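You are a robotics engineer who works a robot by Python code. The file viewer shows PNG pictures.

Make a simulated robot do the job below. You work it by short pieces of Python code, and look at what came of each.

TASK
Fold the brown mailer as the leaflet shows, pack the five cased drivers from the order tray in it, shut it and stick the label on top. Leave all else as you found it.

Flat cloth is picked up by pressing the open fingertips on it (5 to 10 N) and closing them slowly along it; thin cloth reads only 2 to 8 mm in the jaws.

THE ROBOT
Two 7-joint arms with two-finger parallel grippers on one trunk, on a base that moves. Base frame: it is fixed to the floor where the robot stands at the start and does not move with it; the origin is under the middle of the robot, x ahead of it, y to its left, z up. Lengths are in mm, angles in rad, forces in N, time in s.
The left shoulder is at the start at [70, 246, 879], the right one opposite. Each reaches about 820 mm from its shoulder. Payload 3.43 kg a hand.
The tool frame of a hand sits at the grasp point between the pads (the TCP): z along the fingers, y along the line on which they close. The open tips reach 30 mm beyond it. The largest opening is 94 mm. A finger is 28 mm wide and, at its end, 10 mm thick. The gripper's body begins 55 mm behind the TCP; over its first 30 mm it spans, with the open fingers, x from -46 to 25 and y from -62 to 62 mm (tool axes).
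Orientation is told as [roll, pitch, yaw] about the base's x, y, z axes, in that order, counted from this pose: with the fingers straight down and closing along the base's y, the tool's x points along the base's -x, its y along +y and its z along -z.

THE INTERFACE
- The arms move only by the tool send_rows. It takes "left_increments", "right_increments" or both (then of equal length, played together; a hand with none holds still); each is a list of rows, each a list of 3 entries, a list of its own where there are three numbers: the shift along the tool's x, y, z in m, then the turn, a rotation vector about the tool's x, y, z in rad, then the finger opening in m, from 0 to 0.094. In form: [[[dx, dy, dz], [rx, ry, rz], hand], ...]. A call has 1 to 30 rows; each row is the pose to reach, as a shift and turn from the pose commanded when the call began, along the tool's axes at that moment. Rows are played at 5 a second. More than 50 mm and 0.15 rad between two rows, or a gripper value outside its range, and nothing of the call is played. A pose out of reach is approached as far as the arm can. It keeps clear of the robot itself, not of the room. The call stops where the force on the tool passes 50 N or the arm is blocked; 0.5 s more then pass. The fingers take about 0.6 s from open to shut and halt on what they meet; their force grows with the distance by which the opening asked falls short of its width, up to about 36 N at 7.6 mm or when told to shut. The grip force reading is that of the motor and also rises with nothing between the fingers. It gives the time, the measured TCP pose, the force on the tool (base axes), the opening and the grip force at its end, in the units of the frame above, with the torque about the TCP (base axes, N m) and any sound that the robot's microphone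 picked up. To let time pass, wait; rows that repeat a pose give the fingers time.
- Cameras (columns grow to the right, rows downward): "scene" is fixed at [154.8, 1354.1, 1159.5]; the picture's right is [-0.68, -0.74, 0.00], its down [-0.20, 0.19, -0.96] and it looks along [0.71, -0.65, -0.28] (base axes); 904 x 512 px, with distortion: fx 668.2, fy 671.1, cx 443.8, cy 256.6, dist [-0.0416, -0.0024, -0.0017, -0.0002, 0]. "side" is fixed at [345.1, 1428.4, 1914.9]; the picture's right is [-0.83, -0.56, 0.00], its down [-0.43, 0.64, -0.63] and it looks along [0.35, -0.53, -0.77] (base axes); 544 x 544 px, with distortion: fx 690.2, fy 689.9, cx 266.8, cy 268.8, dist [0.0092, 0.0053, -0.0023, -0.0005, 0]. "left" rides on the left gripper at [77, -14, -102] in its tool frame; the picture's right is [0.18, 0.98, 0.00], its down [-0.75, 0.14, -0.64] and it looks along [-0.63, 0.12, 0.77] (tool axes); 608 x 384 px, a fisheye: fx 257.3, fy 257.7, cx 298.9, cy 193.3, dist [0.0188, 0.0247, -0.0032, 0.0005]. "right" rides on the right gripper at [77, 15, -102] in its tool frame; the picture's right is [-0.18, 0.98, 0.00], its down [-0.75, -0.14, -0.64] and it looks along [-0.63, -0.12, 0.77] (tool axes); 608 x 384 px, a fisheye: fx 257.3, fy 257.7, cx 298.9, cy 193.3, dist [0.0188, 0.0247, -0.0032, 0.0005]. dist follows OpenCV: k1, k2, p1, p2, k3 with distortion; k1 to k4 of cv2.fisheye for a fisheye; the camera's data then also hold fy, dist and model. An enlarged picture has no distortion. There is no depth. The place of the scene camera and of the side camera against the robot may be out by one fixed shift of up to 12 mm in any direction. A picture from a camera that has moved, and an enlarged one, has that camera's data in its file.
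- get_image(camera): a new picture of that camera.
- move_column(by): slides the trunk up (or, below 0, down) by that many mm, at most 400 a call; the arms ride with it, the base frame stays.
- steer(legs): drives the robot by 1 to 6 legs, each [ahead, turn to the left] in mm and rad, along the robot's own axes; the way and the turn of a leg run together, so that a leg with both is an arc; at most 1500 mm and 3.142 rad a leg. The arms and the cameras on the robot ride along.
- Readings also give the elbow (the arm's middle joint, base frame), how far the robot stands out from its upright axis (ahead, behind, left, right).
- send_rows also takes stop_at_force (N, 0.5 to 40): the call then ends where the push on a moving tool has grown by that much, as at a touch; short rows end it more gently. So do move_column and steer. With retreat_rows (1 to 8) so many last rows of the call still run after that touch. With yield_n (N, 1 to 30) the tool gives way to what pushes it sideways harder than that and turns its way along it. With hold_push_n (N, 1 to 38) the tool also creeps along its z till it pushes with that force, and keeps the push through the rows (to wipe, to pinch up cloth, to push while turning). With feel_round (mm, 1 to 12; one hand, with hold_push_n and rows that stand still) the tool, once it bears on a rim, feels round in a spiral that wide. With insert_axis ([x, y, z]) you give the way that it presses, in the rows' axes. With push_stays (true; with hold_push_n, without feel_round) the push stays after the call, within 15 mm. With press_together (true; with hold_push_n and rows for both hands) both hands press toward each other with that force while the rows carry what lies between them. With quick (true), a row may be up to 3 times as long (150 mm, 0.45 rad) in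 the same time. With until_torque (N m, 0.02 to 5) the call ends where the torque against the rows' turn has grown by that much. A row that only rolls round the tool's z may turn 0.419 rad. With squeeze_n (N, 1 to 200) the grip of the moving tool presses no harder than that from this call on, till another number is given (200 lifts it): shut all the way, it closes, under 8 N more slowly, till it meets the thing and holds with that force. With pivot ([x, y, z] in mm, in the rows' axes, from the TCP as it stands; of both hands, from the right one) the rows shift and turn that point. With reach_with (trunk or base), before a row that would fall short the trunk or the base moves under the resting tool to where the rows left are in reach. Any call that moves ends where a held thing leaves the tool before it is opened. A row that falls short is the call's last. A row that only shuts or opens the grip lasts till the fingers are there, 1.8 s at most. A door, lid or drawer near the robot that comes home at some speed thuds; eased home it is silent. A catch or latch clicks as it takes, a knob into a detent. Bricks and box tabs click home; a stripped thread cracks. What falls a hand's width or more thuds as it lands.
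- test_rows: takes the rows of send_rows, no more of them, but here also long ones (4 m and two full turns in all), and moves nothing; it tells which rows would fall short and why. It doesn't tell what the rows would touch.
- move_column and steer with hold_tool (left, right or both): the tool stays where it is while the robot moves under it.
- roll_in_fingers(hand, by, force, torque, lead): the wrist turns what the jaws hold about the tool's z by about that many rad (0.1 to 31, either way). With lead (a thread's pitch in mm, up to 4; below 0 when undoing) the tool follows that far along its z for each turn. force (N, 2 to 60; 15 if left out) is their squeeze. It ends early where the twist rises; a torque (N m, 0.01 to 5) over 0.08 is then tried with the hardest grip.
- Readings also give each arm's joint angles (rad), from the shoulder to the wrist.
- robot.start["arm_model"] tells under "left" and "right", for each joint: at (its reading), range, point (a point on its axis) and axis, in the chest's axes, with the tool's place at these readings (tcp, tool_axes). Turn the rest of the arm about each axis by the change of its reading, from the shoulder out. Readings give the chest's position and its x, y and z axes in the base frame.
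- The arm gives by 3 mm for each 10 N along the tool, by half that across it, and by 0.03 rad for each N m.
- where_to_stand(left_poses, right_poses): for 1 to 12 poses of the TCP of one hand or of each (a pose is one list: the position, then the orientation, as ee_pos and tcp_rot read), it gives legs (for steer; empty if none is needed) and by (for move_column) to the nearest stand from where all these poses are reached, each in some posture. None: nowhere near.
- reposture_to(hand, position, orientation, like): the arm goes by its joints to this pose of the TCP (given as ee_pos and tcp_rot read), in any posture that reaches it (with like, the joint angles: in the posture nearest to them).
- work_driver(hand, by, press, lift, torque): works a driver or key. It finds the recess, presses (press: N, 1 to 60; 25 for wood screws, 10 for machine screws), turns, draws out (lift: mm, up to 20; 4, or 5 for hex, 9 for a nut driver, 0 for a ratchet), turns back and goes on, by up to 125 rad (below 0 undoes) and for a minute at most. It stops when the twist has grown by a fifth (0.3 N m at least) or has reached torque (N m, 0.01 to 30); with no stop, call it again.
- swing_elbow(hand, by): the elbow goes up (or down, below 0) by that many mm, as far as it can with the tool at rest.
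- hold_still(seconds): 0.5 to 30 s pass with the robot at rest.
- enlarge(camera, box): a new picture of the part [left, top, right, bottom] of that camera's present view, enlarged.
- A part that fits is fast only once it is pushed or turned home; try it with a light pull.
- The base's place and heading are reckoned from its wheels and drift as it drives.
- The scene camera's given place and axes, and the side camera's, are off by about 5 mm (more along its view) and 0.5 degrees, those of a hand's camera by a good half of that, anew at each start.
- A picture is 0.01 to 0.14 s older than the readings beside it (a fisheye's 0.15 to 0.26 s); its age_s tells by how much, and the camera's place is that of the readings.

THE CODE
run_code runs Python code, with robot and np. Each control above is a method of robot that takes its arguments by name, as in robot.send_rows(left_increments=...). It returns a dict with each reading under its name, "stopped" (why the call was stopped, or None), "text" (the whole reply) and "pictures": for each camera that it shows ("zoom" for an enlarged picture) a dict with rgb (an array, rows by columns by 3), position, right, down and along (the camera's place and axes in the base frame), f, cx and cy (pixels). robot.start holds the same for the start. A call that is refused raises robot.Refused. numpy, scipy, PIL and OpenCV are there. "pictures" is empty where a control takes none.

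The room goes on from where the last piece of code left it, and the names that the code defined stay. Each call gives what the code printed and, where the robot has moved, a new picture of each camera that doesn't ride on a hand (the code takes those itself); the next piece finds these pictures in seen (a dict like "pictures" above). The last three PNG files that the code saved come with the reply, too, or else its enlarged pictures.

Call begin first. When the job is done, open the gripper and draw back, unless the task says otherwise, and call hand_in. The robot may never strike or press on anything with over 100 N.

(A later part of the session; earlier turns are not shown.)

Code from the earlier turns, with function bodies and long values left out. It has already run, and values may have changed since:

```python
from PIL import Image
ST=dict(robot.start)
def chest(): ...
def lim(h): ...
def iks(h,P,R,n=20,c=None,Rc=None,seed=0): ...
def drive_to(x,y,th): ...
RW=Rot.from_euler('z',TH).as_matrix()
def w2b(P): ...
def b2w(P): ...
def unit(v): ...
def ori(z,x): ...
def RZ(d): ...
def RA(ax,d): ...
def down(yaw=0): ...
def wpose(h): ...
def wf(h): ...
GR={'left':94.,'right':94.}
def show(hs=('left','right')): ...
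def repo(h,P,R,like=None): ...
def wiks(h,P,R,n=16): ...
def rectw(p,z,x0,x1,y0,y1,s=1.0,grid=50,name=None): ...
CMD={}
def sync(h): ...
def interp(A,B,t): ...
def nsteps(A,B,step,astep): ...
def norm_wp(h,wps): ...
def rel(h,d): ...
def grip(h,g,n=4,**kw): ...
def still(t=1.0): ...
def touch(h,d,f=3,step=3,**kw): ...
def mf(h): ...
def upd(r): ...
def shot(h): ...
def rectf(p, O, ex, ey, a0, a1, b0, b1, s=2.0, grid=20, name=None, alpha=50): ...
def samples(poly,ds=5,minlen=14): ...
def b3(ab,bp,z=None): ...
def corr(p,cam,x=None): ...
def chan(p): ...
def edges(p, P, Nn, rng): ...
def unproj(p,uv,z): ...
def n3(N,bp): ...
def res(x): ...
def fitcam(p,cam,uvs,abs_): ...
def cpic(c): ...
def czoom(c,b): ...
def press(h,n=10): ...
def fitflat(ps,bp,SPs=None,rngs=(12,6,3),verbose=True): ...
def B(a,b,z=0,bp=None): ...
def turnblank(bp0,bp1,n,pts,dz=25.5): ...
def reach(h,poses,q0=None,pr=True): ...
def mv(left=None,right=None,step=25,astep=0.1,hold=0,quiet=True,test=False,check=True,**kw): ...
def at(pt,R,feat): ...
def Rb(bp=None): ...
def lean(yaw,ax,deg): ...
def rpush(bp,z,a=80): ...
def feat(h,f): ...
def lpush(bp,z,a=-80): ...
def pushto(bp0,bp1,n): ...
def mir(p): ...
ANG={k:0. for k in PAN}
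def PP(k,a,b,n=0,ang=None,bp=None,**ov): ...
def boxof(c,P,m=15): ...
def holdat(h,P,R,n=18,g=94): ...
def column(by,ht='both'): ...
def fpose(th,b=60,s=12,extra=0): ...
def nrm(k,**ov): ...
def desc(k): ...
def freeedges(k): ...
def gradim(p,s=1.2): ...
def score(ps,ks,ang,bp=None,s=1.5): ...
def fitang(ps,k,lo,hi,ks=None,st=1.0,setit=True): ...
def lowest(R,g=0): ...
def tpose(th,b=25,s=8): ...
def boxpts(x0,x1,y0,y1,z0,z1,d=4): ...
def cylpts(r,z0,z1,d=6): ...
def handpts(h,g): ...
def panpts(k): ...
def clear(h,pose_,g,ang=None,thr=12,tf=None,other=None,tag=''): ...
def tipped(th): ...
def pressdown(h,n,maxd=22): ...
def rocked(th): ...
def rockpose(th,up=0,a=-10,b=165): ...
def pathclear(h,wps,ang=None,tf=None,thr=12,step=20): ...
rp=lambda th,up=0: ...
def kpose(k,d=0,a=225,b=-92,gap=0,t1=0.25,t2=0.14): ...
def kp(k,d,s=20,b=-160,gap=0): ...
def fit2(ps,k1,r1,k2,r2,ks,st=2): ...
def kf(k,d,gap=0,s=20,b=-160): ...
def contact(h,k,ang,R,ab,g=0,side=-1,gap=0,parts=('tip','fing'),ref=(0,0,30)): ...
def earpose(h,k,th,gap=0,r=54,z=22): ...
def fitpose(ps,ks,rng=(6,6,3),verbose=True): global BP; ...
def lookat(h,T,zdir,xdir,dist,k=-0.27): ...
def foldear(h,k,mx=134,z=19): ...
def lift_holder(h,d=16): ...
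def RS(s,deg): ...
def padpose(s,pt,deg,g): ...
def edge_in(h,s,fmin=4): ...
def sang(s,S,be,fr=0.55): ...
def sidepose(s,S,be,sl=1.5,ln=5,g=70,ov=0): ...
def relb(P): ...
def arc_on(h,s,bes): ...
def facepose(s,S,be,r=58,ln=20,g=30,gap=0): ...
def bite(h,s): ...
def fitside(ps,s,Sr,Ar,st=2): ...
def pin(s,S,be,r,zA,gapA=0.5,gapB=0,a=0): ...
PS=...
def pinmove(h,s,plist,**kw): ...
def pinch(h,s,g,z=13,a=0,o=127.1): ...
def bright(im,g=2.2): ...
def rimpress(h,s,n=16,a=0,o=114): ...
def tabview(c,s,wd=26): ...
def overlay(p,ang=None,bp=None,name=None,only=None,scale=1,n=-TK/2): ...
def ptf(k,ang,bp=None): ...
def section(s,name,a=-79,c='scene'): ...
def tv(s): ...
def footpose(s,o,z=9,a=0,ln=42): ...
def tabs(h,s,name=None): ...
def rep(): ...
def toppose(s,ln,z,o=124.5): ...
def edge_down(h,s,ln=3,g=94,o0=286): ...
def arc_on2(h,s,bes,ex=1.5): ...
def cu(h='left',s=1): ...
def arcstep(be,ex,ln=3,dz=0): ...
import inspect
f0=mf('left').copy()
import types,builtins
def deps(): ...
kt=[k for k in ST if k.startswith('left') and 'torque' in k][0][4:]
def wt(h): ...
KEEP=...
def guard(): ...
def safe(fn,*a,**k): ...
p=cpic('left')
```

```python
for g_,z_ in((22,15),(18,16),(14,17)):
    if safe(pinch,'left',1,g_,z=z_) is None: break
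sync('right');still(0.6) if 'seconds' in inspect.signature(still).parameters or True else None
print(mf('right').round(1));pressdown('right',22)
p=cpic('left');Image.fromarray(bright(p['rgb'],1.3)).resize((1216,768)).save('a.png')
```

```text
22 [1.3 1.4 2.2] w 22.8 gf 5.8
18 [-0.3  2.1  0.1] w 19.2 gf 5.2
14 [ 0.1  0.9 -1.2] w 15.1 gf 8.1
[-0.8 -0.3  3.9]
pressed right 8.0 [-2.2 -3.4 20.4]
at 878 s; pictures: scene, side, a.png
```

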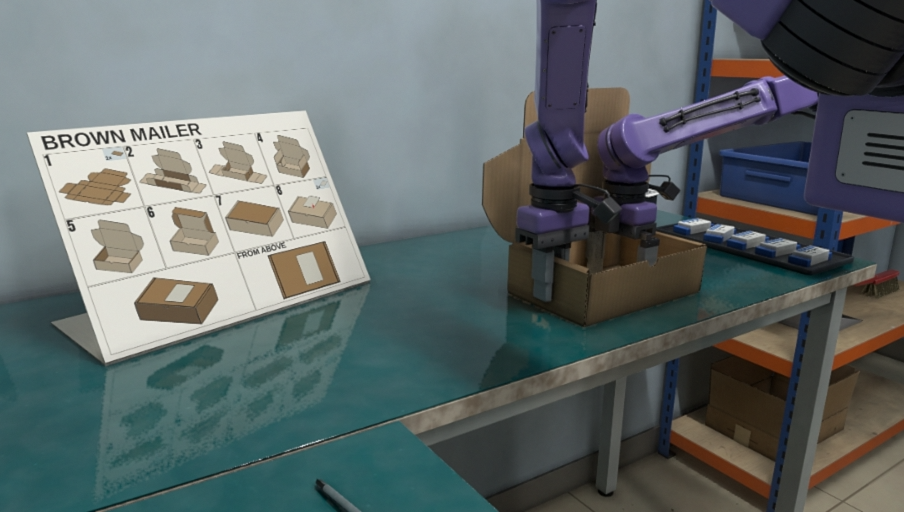

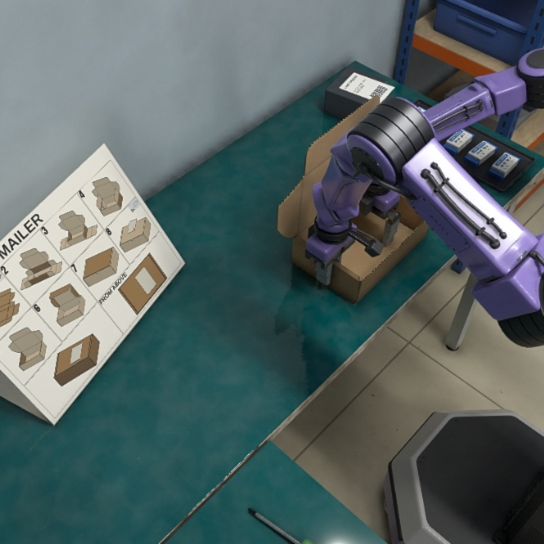

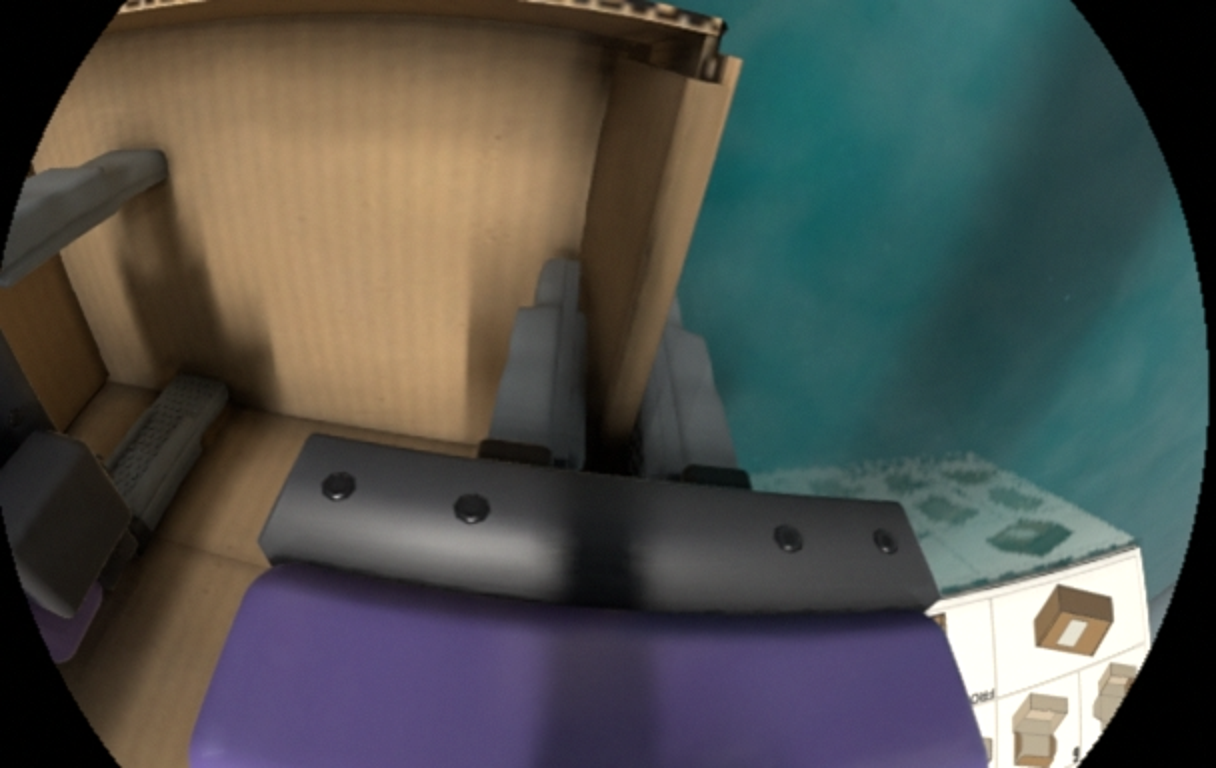

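```python
Pq,Rq=CMD['left']
mv(left=[(Pq+[0,0,1.5],Rq,8)],hold=5);print(ST['left_width'],ST['left_grasp_force'],mf('left').round(1))
safe(mv,left=[(Pq+[0,0,1.5],Rq,24)],hold=4);GR['left']=24;print(ST['left_width'],ST['left_grasp_force'],mf('left').round(1),mf('right').round(1))
p=cpic('left');Image.fromarray(bright(p['rgb'],1.3)).resize((1216,768)).save('a.png')
```

```text
12.5 22.8 [ 2.9  3.9 -6.7]
23.8 0.7 [-0.3 -0.9  0.1] [-1.  -2.1 19.5]
at 882 s; pictures: scene, side, a.png
```

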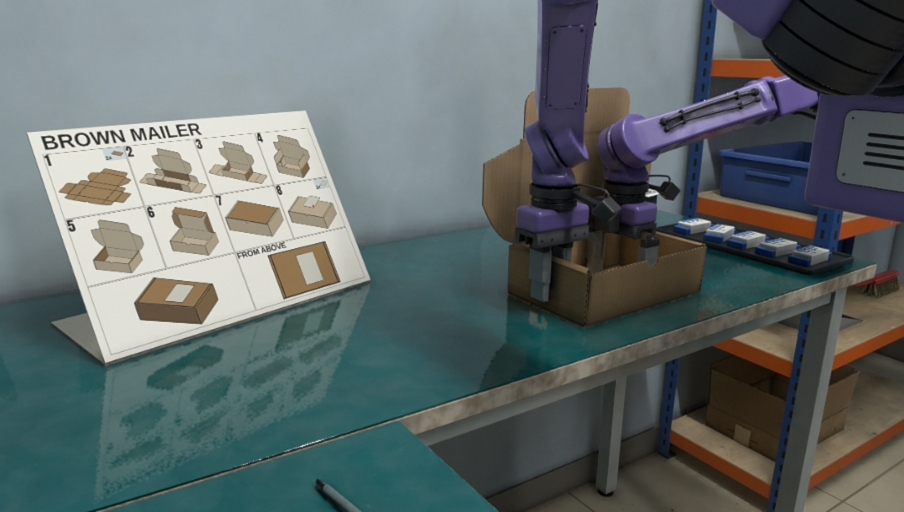

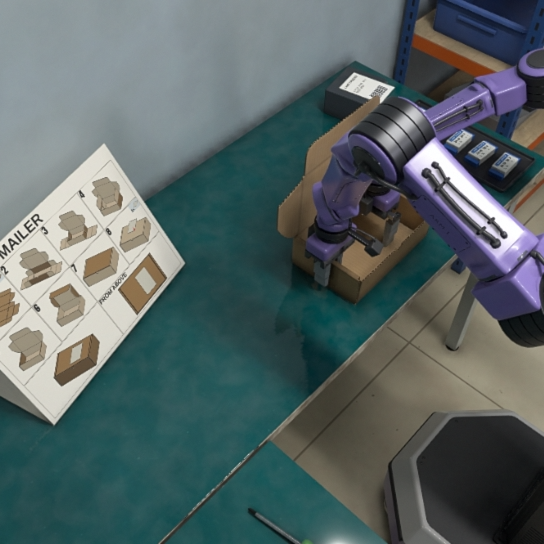

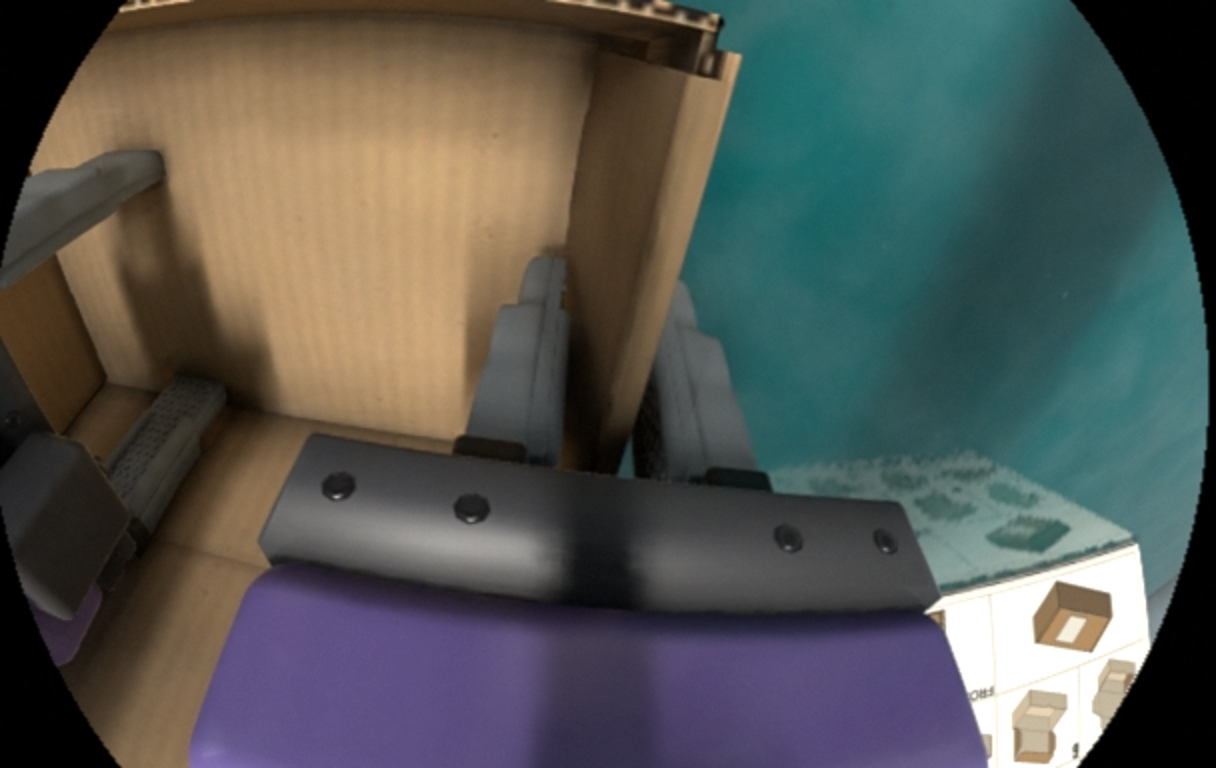

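```python
Pq,Rq=CMD['left']
safe(mv,left=[(Pq+[0,-4,0],Rq,38)],hold=4);GR['left']=38;print(ST['left_width'],ST['left_grasp_force'],mf('left').round(1),mf('right').round(1))
p=cpic('left');Image.fromarray(bright(p['rgb'],1.3)).resize((1216,768)).save('a.png')
oth=('left',CMD['left'],14)
for a_ in(0,-45,45):
  for ln_ in (42,50,56):
    w_=footpose(1,110,3,a_,ln_);clear('right',w_,0,thr=5,other=oth,tag=f'{a_} {ln_}')
```

```text
37.8 0.4 [-0.1 -0.9 -0.2] [-0.8 -2.  19.4]
0 42 right tip-base 3, hands 0
0 50 right tip-base 3, hands 0
0 56 right tip-base 3, cam-table -2, cam-base -1, hands 0
-45 42 right tip-base 3, body-F -0, cam-F -1, hands 1
-45 50 right tip-base 3, body-F -0, cam-F -1, hands 4
-45 56 right tip-base 3, body-F -0, cam-table -2, cam-base -1, cam-F -1, wrist-F 3, hands 13
45 42 right tip-base 3, body-K -1, body-D -1, wrist-D 0, wrist-T 1, wrist-DR 1, hands 1
45 50 right tip-base 3, body-K -1, body-D -1, wrist-D 0, wrist-DR 1, hands 4
45 56 right tip-base 3, body-K -1, body-D -1, cam-table -2, cam-base -1, wrist-K 3, wrist-D -0, wrist-DR 1, hands 13
at 884 s; pictures: scene, side, a.png
```

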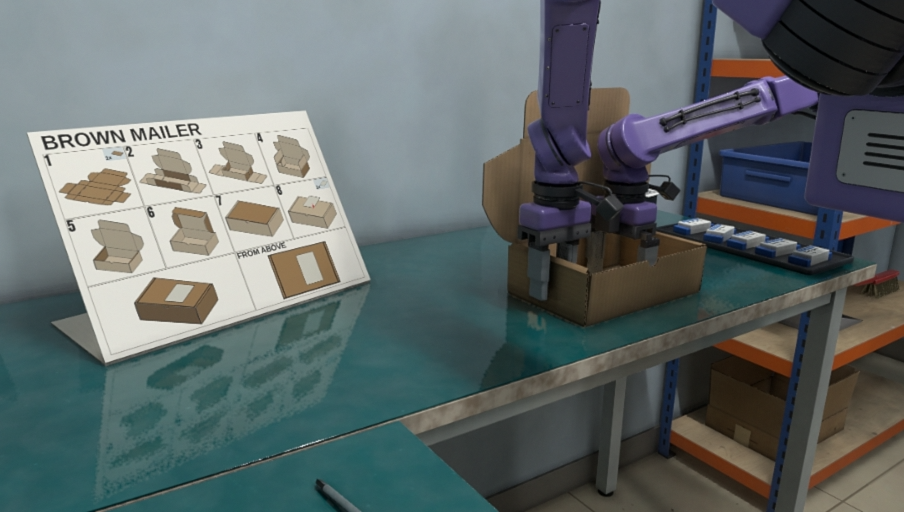

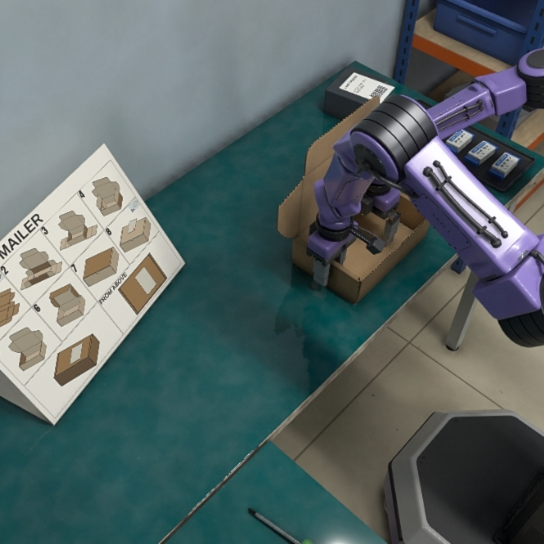

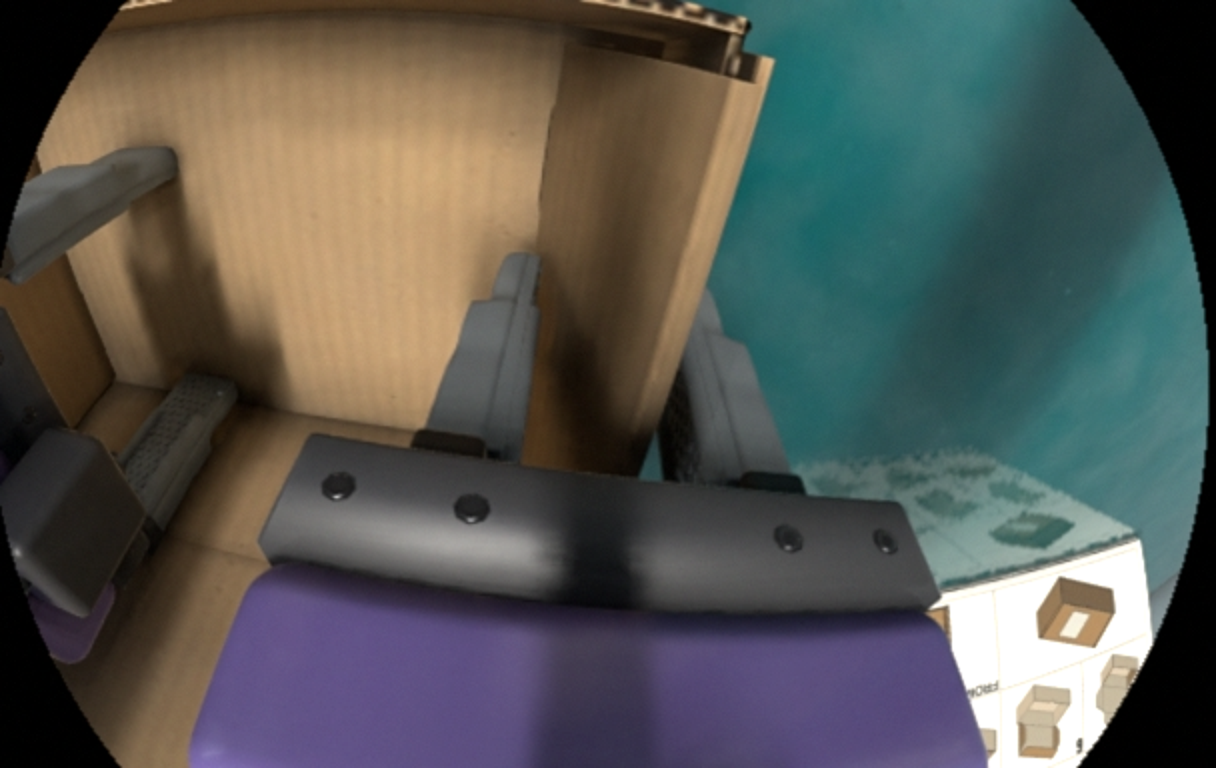

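```python
Pq,Rq=CMD['left']
mv(left=[(Pq+[0,-8,0],Rq,60),(Pq+[0,-8,0],Rq,60),(Pq+[0,-8,20],Rq,76),(Pq+[0,-6,95],Rq,76)],step=8,hold=3)
ps_=[cpic('left'),cpic('scene'),cpic('side')]
ANG.update(sang(1,84,145,0.5))
fitpose(ps_,['F','base','K','SR'])
fitside(ps_[:2],1,(70,92),(205,255),1)
Image.fromarray(bright(ps_[0]['rgb'],1.3)).resize((1216,768)).save('a.png')
overlay(ps_[0],ANG,name='b.png',scale=2)
```

```text
pose [480.1  42.    2. ] 407.6
S 88.0 beta 120.0
at 887 s; pictures: scene, side, a.png, b.png
```

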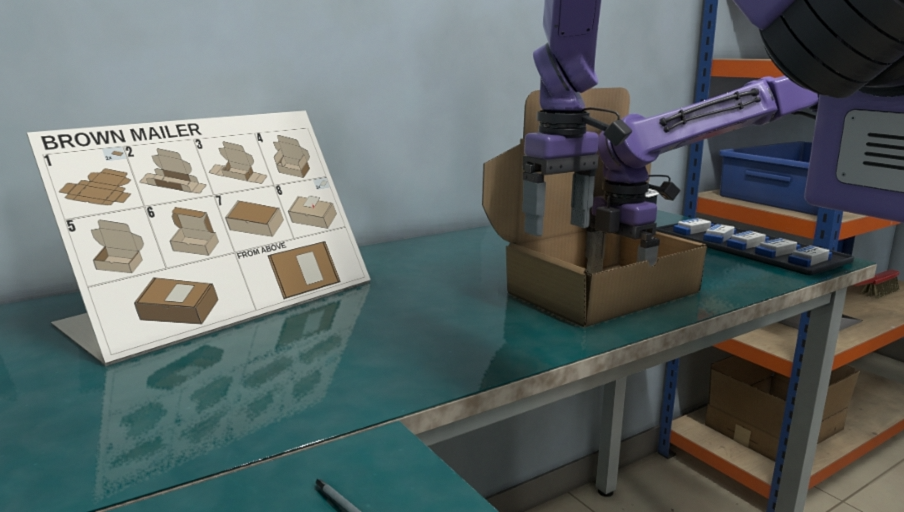

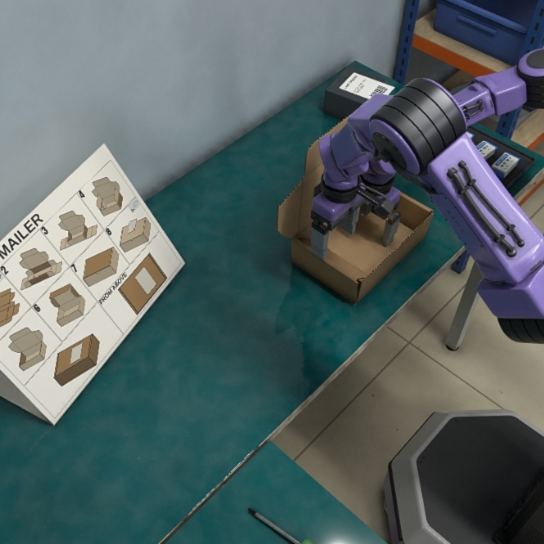

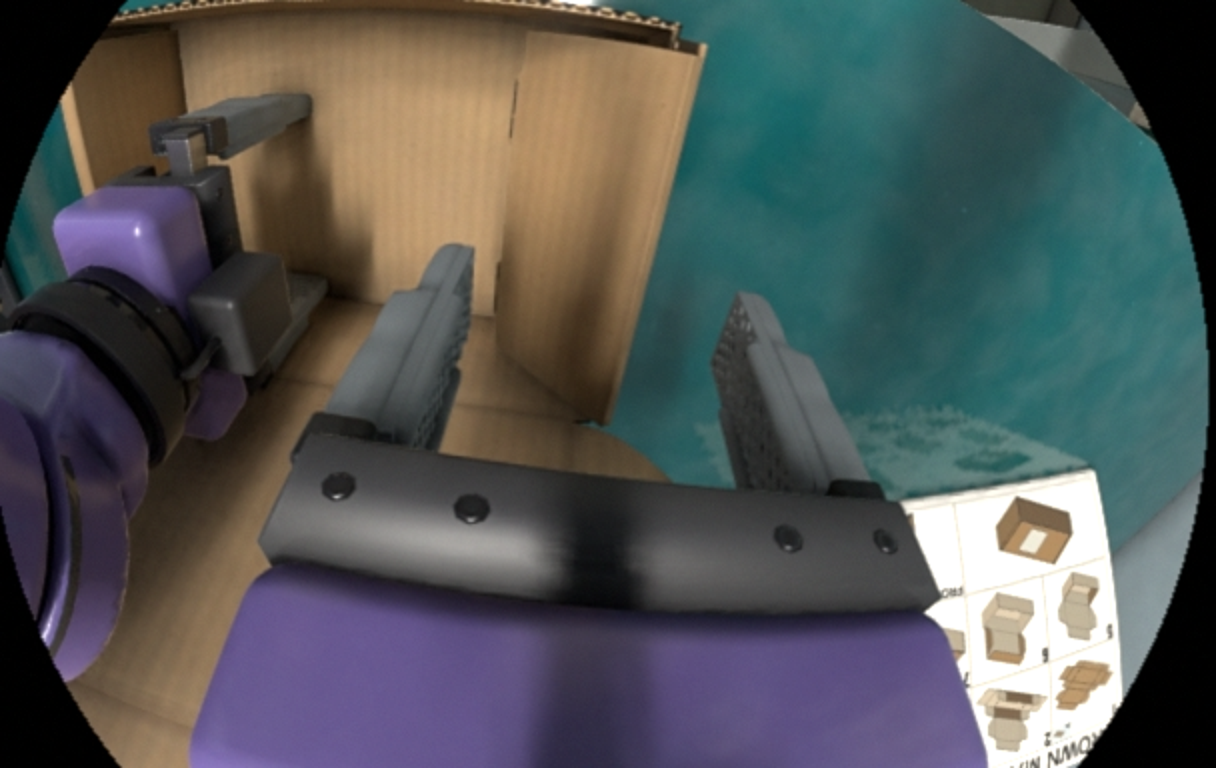

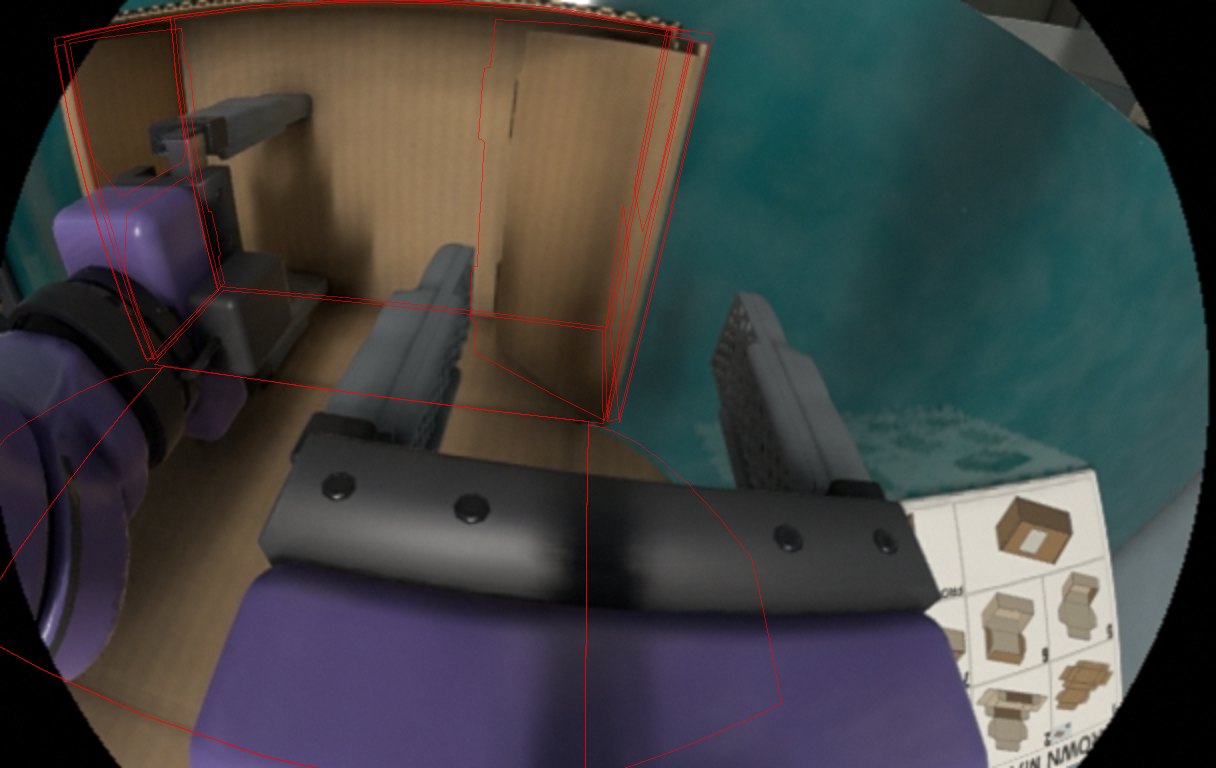

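```python
guard();ANG.update(sang(1,88,133,0.5))
W_=[(CMD['left'][0]+[0,10,10],CMD['left'][1],76),toppose(1,28,112),toppose(1,28,112),toppose(1,28,86)]
pathclear('left',W_,thr=6)
mv(left=W_,step=10,astep=0.08,hold=3);fl0=mf('left').copy()
for z_ in (81,78,76,74,72,70,68):
    mv(left=[toppose(1,28,z_)],step=2,hold=2);F_=mf('left')-fl0;print(z_,relb(feat('left',[0,0,30])).round(1),F_.round(1))
    if F_[2]>14:break
ztop=z_
section(1,'a.png');
```

```text
pathclear done
81 [  0.6 126.8  81.9] [-0.3  0.   0.2]
78 [  0.9 125.4  79.8] [-0.1 -0.4  0.2]
76 [ -0.8 127.1  78.2] [-1.  -0.1  3.2]
74 [ -0.7 127.   78.1] [-1.3 -0.1  8.3]
72 [ -0.6 127.9  78. ] [-2.   0.5 10.7]
70 [ -0.1 125.8  77.1] [-2.8  0.9 13.6]
68 [ -0.1 125.6  76.9] [-2.2  0.5 17.7]
at 896 s; pictures: scene, side, a.png
```

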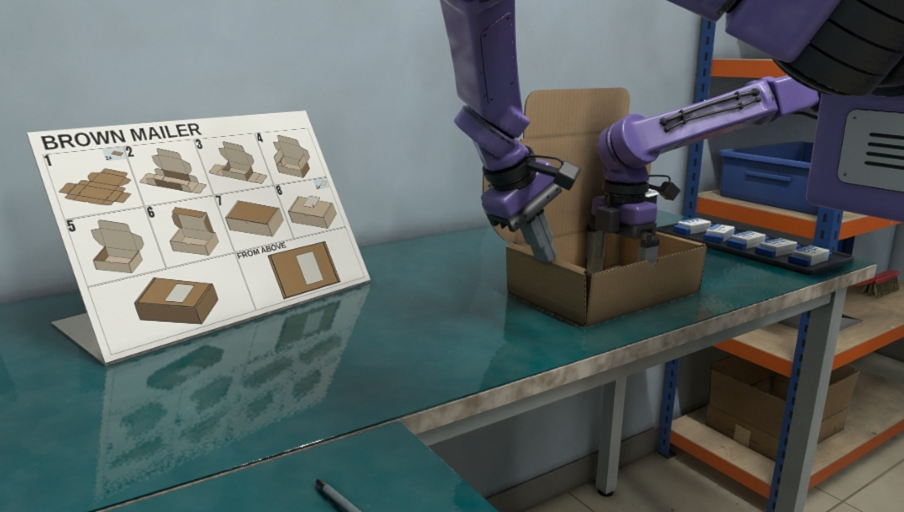

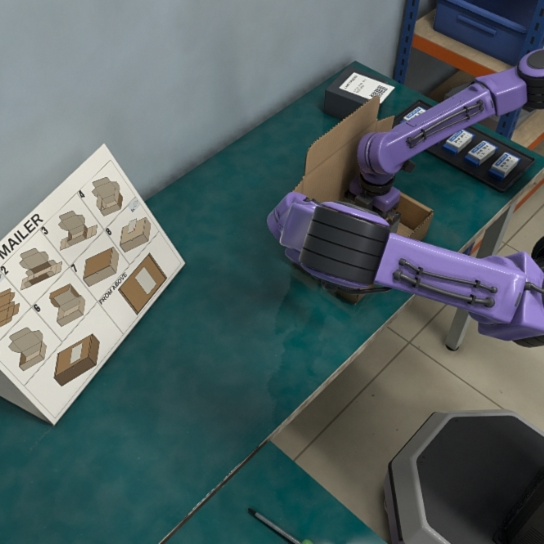

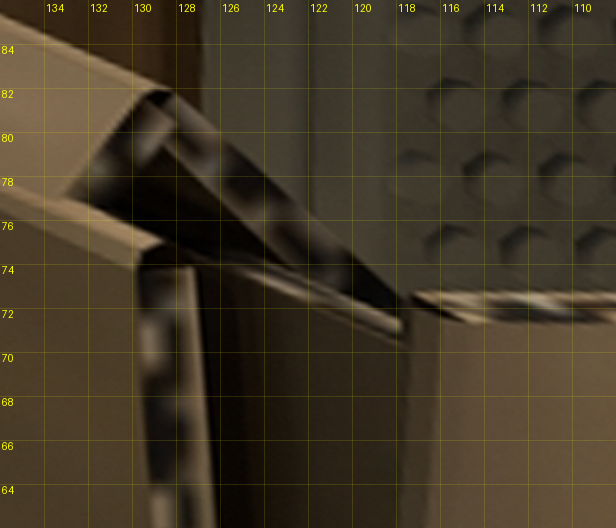

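```python
for o_ in (122.5,121,119.5,118):
    mv(left=[toppose(1,28,68,o_)],step=2,hold=2);F_=mf('left')-fl0;print(o_,relb(feat('left',[0,0,30])).round(1),F_.round(1))
    if F_[1]>5:break
otop=o_
section(1,'a.png');
p=cpic('left');Image.fromarray(bright(p['rgb'],1.3)).resize((1216,768)).save('b.png')
```

```text
122.5 [ -0.4 125.3  76.2] [-0.9  0.5 18.6]
121 [ -0.2 122.7  76.5] [-2.6  0.6 18.1]
!! left off by [-0.3  3.9  9.4]
119.5 [ -0.  123.4  77.5] [-2.5  0.1 17.2]
118 [ -1.  119.3  77.3] [-0.9 -0.1 16.5]
at 899 s; pictures: scene, side, a.png, b.png
```

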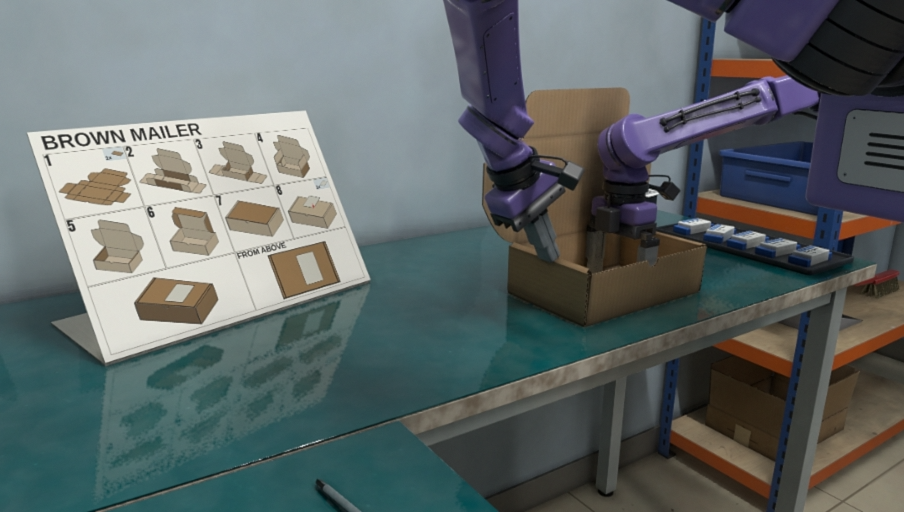

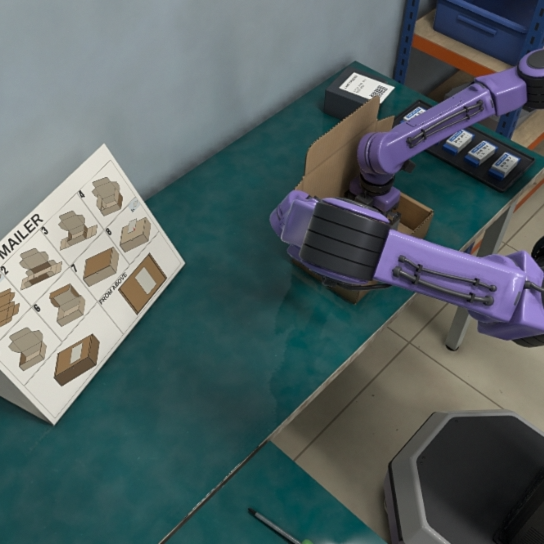

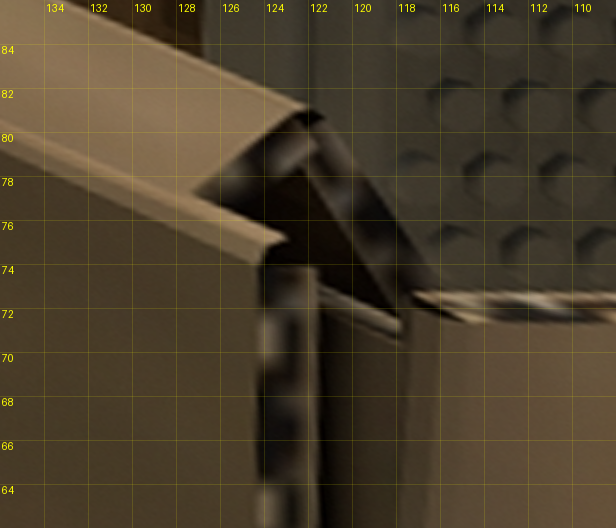

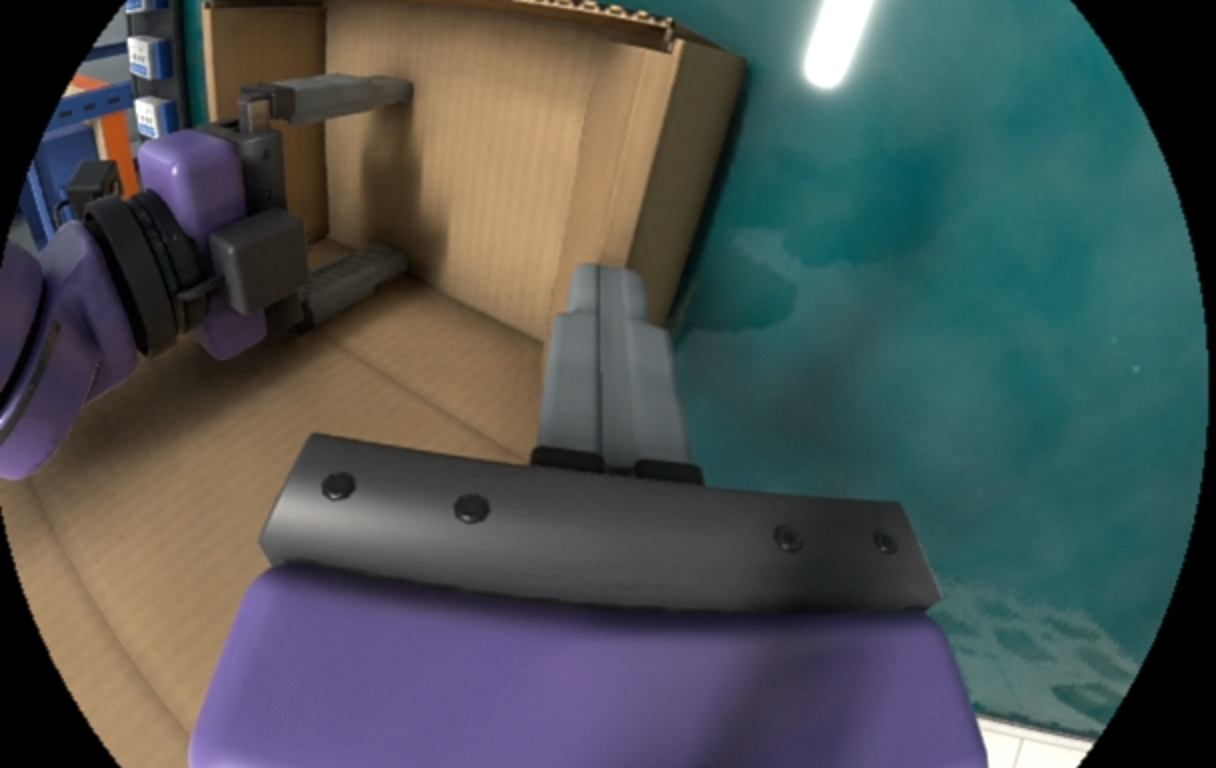

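```python
lift_holder('right')
ANG.update(sang(1,90,142,0.4))
Rr_=CMD['right'][1]
W_=[(B(10,-40,75),Rb()@down(90),94),(B(0,-30,125),Rb()@down(90),0),footpose(1,55,75),footpose(1,66,40),footpose(1,80,20)]
print(mv(right=W_+[footpose(1,100,3),footpose(1,118,3)],test=True)['text']);pathclear('right',W_,thr=10)
oth=('left',wpose('left'),0)
for w_ in W_+[footpose(1,100,3),footpose(1,118,3)]: clear('right',w_,0,thr=5,other=oth)
```

```text
every row is in reach
every row is in reach
 seg 0 tip-K 5, fing-K 2, fing-D 2, body-D -0, wrist-D 9, wrist-T 8
 seg 3 cam-MR 7, cam-IR 7
 seg 4 tip-IL 6, cam-SR 8, cam-MR 5, cam-IR 5
pathclear done
 right hands 99
 right hands 91
 right hands 57
 right hands 50
 right cam-MR 5, cam-IR 5, hands 51
 right tip-base 3, tip-IL -1, hands 45
 right tip-base 3, tip-FL 3, tip-KL -1, tip-IL -0, fing-IL -1, hands 32
at 901 s; pictures: scene, side
```

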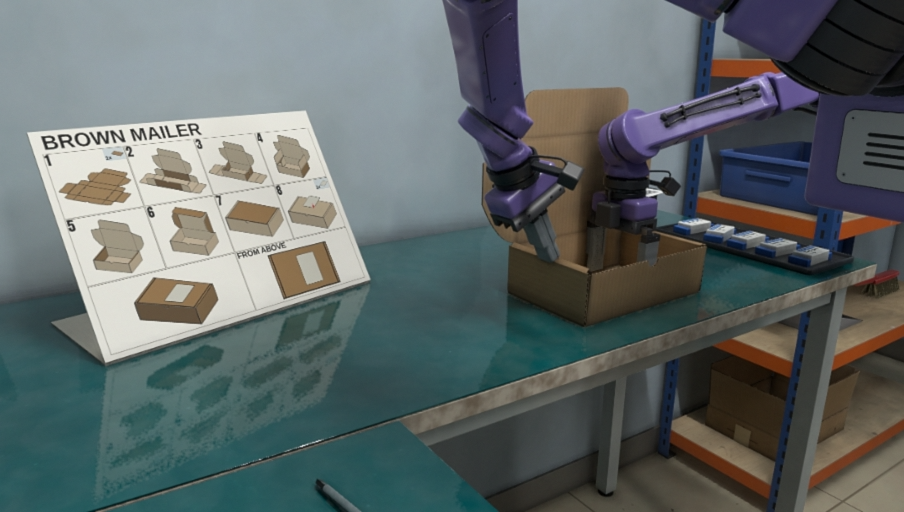

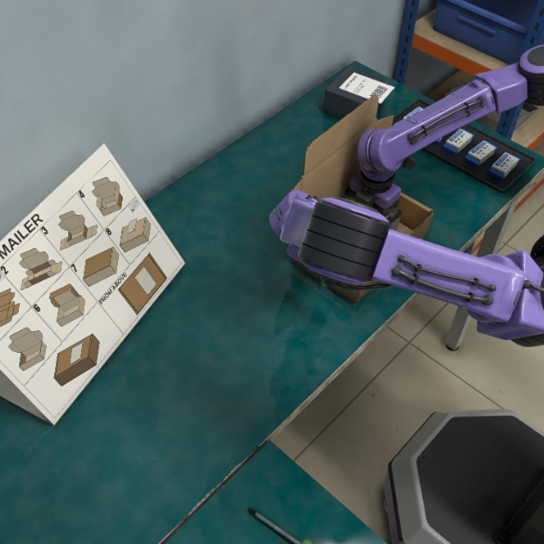

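```python
for ln_ in (28,33,38,42):
    for o_,z_ in((55,75),(70,35),(84,18),(100,3),(118,3)):
        clear('right',footpose(1,o_,z_,0,ln_),0,thr=18,other=oth,tag=f'{ln_} {o_} {z_}')
```

```text
28 55 75 right body-D 17, hands 56
28 70 35 right body-D 17, hands 52
28 84 18 right tip-IL -0, body-D 18, hands 44
28 100 3 right tip-table 7, tip-base 3, tip-KL 17, tip-IL -0, fing-IL 3, body-F 17, hands 37
28 118 3 right tip-table 7, tip-base 3, tip-FL 3, tip-KL -1, tip-SL 6, tip-IL -0, fing-FL 14, fing-KL 10, fing-SL 17, fing-IL -1, body-F 17, hands 21
33 55 75 right body-D 17, hands 56
33 70 35 right body-D 18, hands 51
33 84 18 right tip-IL 0, body-D 18, hands 46
33 100 3 right tip-table 7, tip-base 3, tip-KL 17, tip-IL -0, fing-IL 5, body-F 17, hands 40
33 118 3 right tip-table 7, tip-base 3, tip-FL 3, tip-KL -1, tip-SL 6, tip-IL -0, fing-FL 16, fing-KL 12, fing-IL -1, body-F 17, hands 25
38 55 75 right body-D 17, hands 56
38 70 35 right body-D 18, cam-MR 15, cam-IR 15, hands 50
38 84 18 right tip-IL 1, body-F 18, body-D 18, cam-MR 16, cam-IR 16, hands 48
38 100 3 right tip-table 7, tip-base 3, tip-KL 17, tip-IL -0, fing-IL 8, body-F 17, hands 43
38 118 3 right tip-table 7, tip-base 3, tip-FL 3, tip-KL -1, tip-SL 6, tip-IL -0, fing-KL 15, fing-IL -1, body-F 17, hands 29
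42 55 75 right body-D 17, hands 57
42 70 35 right body-D 18, cam-FR 14, cam-SR 11, cam-MR 7, cam-IR 7, hands 49
42 84 18 right tip-IL 2, body-F 17, body-D 18, cam-FR 13, cam-SR 11, cam-MR 6, cam-IR 6, hands 49
42 100 3 right tip-table 7, tip-base 3, tip-KL 17, tip-IL -1, fing-IL 9, body-F 17, hands 45
42 118 3 right tip-table 7, tip-base 3, tip-FL 3, tip-KL -1, tip-SL 6, tip-IL -0, fing-KL 16, fing-IL -1, body-F 17, hands 32
at 901 s; pictures: none, as the robot has not moved
```

```python
W_=[(CMD['right'][0]+[-14,0,4],CMD['right'][1],94),(B(0,-40,75),Rb()@down(90),94),(B(0,-30,125),Rb()@down(90),0),footpose(1,55,75,0,37),footpose(1,66,40,0,37)]
mv(right=W_,step=14,astep=0.08,hold=3);fr0=mf('right').copy()
def rep2():
    fr=mf('right')-fr0;print('R',relb(feat('right',[-14,0,30])).round(1),fr.round(1),'L',relb(feat('left',[0,0,30])).round(1),(mf('left')-fl0).round(1));return fr
mv(right=[footpose(1,82,18,0,37),footpose(1,97,4,0,39)],step=5,hold=2);rep2()
for o_ in (103,108,112,115,118,121,123):
    mv(right=[footpose(1,o_,3,0,40)],step=3,hold=2);F_=rep2()
    if -F_[1]>15:break
tabs('right',1,'a.png');section(1,'b.png');
p=cpic('right');Image.fromarray(bright(p['rgb'],1.5)).resize((1216,768)).save('c.png')
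```

```text
R [ 0.8 95.5 20.8] [-0.5 -0.4  0.5] L [  0.7 119.1  75.3] [-3.2 -0.1 16.5]
R [ -1.6 101.3  19.7] [ 0.  -0.7  0.4] L [  0.6 119.1  75.3] [-3.3  0.3 16.8]
R [ -1.4 106.8  20.4] [-0.2 -1.   0.3] L [  0.6 119.   75.2] [-3.3  0.1 16.7]
R [ -0.2 111.5  18.3] [-0.3 -0.8  0.6] L [  0.7 119.2  75.1] [-3.3 -0.1 16.6]
R [ -1.  113.6  20.5] [-0.1 -1.6  0.1] L [  0.7 119.   75. ] [-2.7  0.1 16.6]
R [ -0.2 114.8  20.2] [-0.4 -6.5  0.3] L [  0.7 118.9  75. ] [-3.   1.3 16.5]
R [  1.4 114.8  19.9] [  0.  -12.3  -0.3] L [  0.8 118.9  75. ] [-3.2  3.4 16.1]
R [  1.1 115.2  19.5] [  0.1 -16.4   0.4] L [  0.9 120.2  75.2] [-3.1  5.2 16.3]
at 914 s; pictures: scene, side, a.png, b.png, c.png
```

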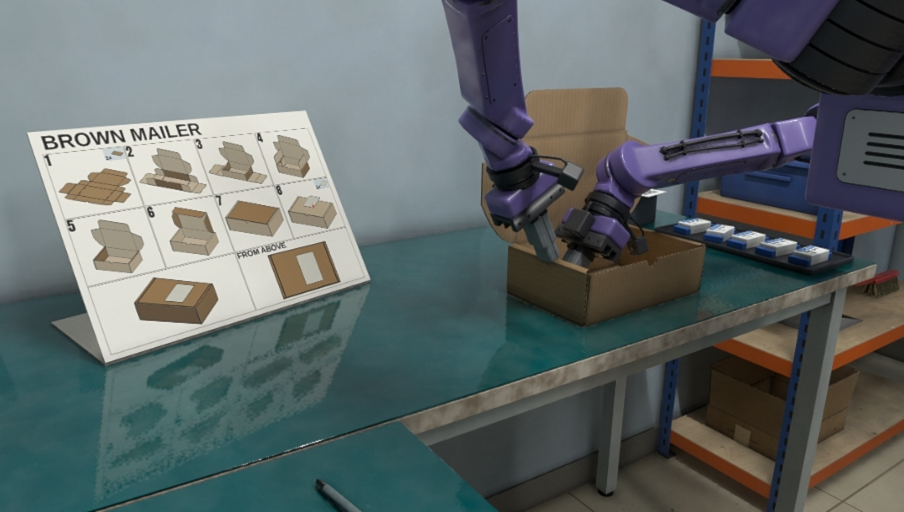

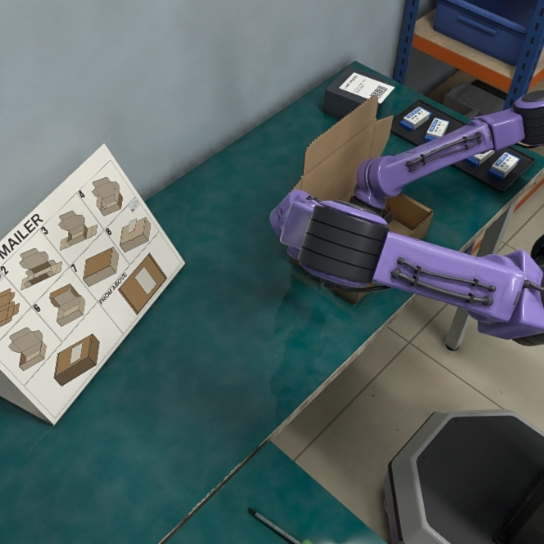

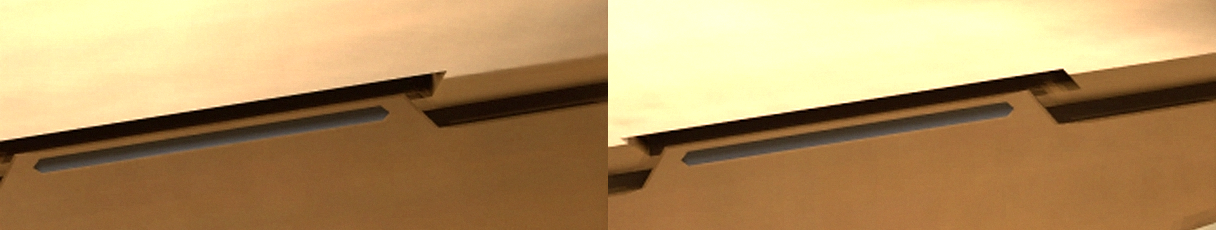

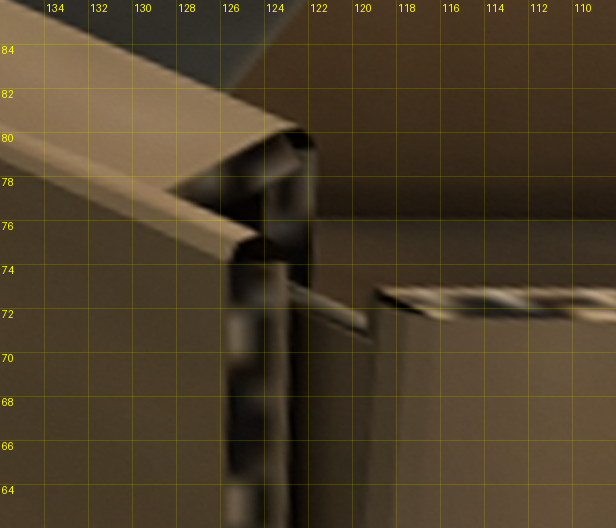

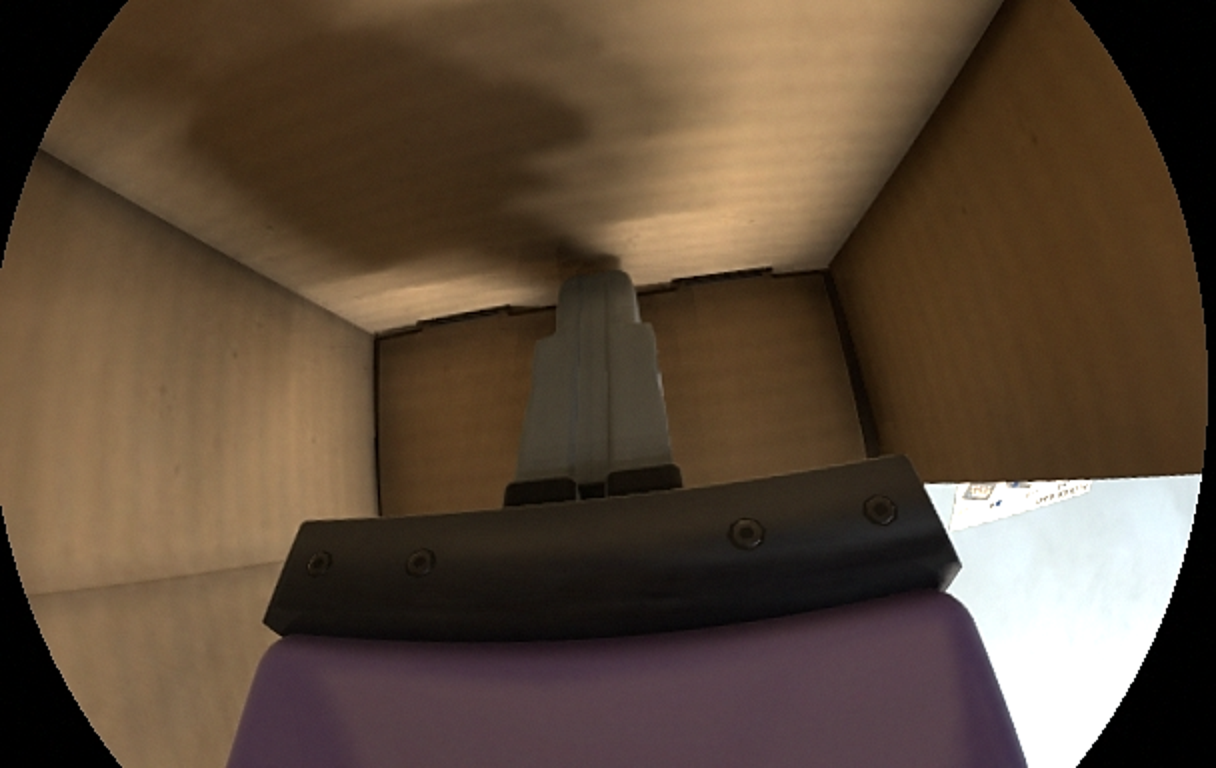

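```python
oth=('right',wpose('right'),0)
for ln_ in (20,12,6,0,-5): clear('left',toppose(1,ln_,78,121),0,thr=0,other=oth,tag=str(ln_))
for ln_,z_,o_ in((20,68,119),(12,68,120),(6,67,120.5),(2,65.5,120.5)):
    mv(left=[toppose(1,ln_,z_,o_)],step=2,astep=0.04,hold=3);rep2()
tabs('right',1,'a.png');section(1,'b.png');
```

```text
20 left tip-ML -0, tip-IL -0, hands 34
12 left tip-ML -0, tip-IL -0, hands 32
6 left tip-ML -0, tip-IL -0, hands 28
0 left tip-ML -0, tip-IL -0, hands 18
-5 left tip-ML -0, tip-IL -0, hands 11
R [  1.  115.4  19.6] [ -0.2 -15.8  -0.3] L [  0.5 119.8  75. ] [-3.5  5.1 15.7]
R [  1.3 116.6  19.2] [ -0.2 -13.4   0.5] L [  0.8 121.2  76.5] [-2.2  2.9 13.8]
R [  0.8 116.7  19. ] [  0.3 -13.1  -0.1] L [  0.3 121.5  75.3] [-2.4  3.5 15.8]
>> heard: click, click
R [  0.9 116.7  19. ] [ -0.2 -12.9   0.2] L [  0.9 122.1  75. ] [-1.1  3.3 18.7]
at 920 s; pictures: scene, side, a.png, b.png
```

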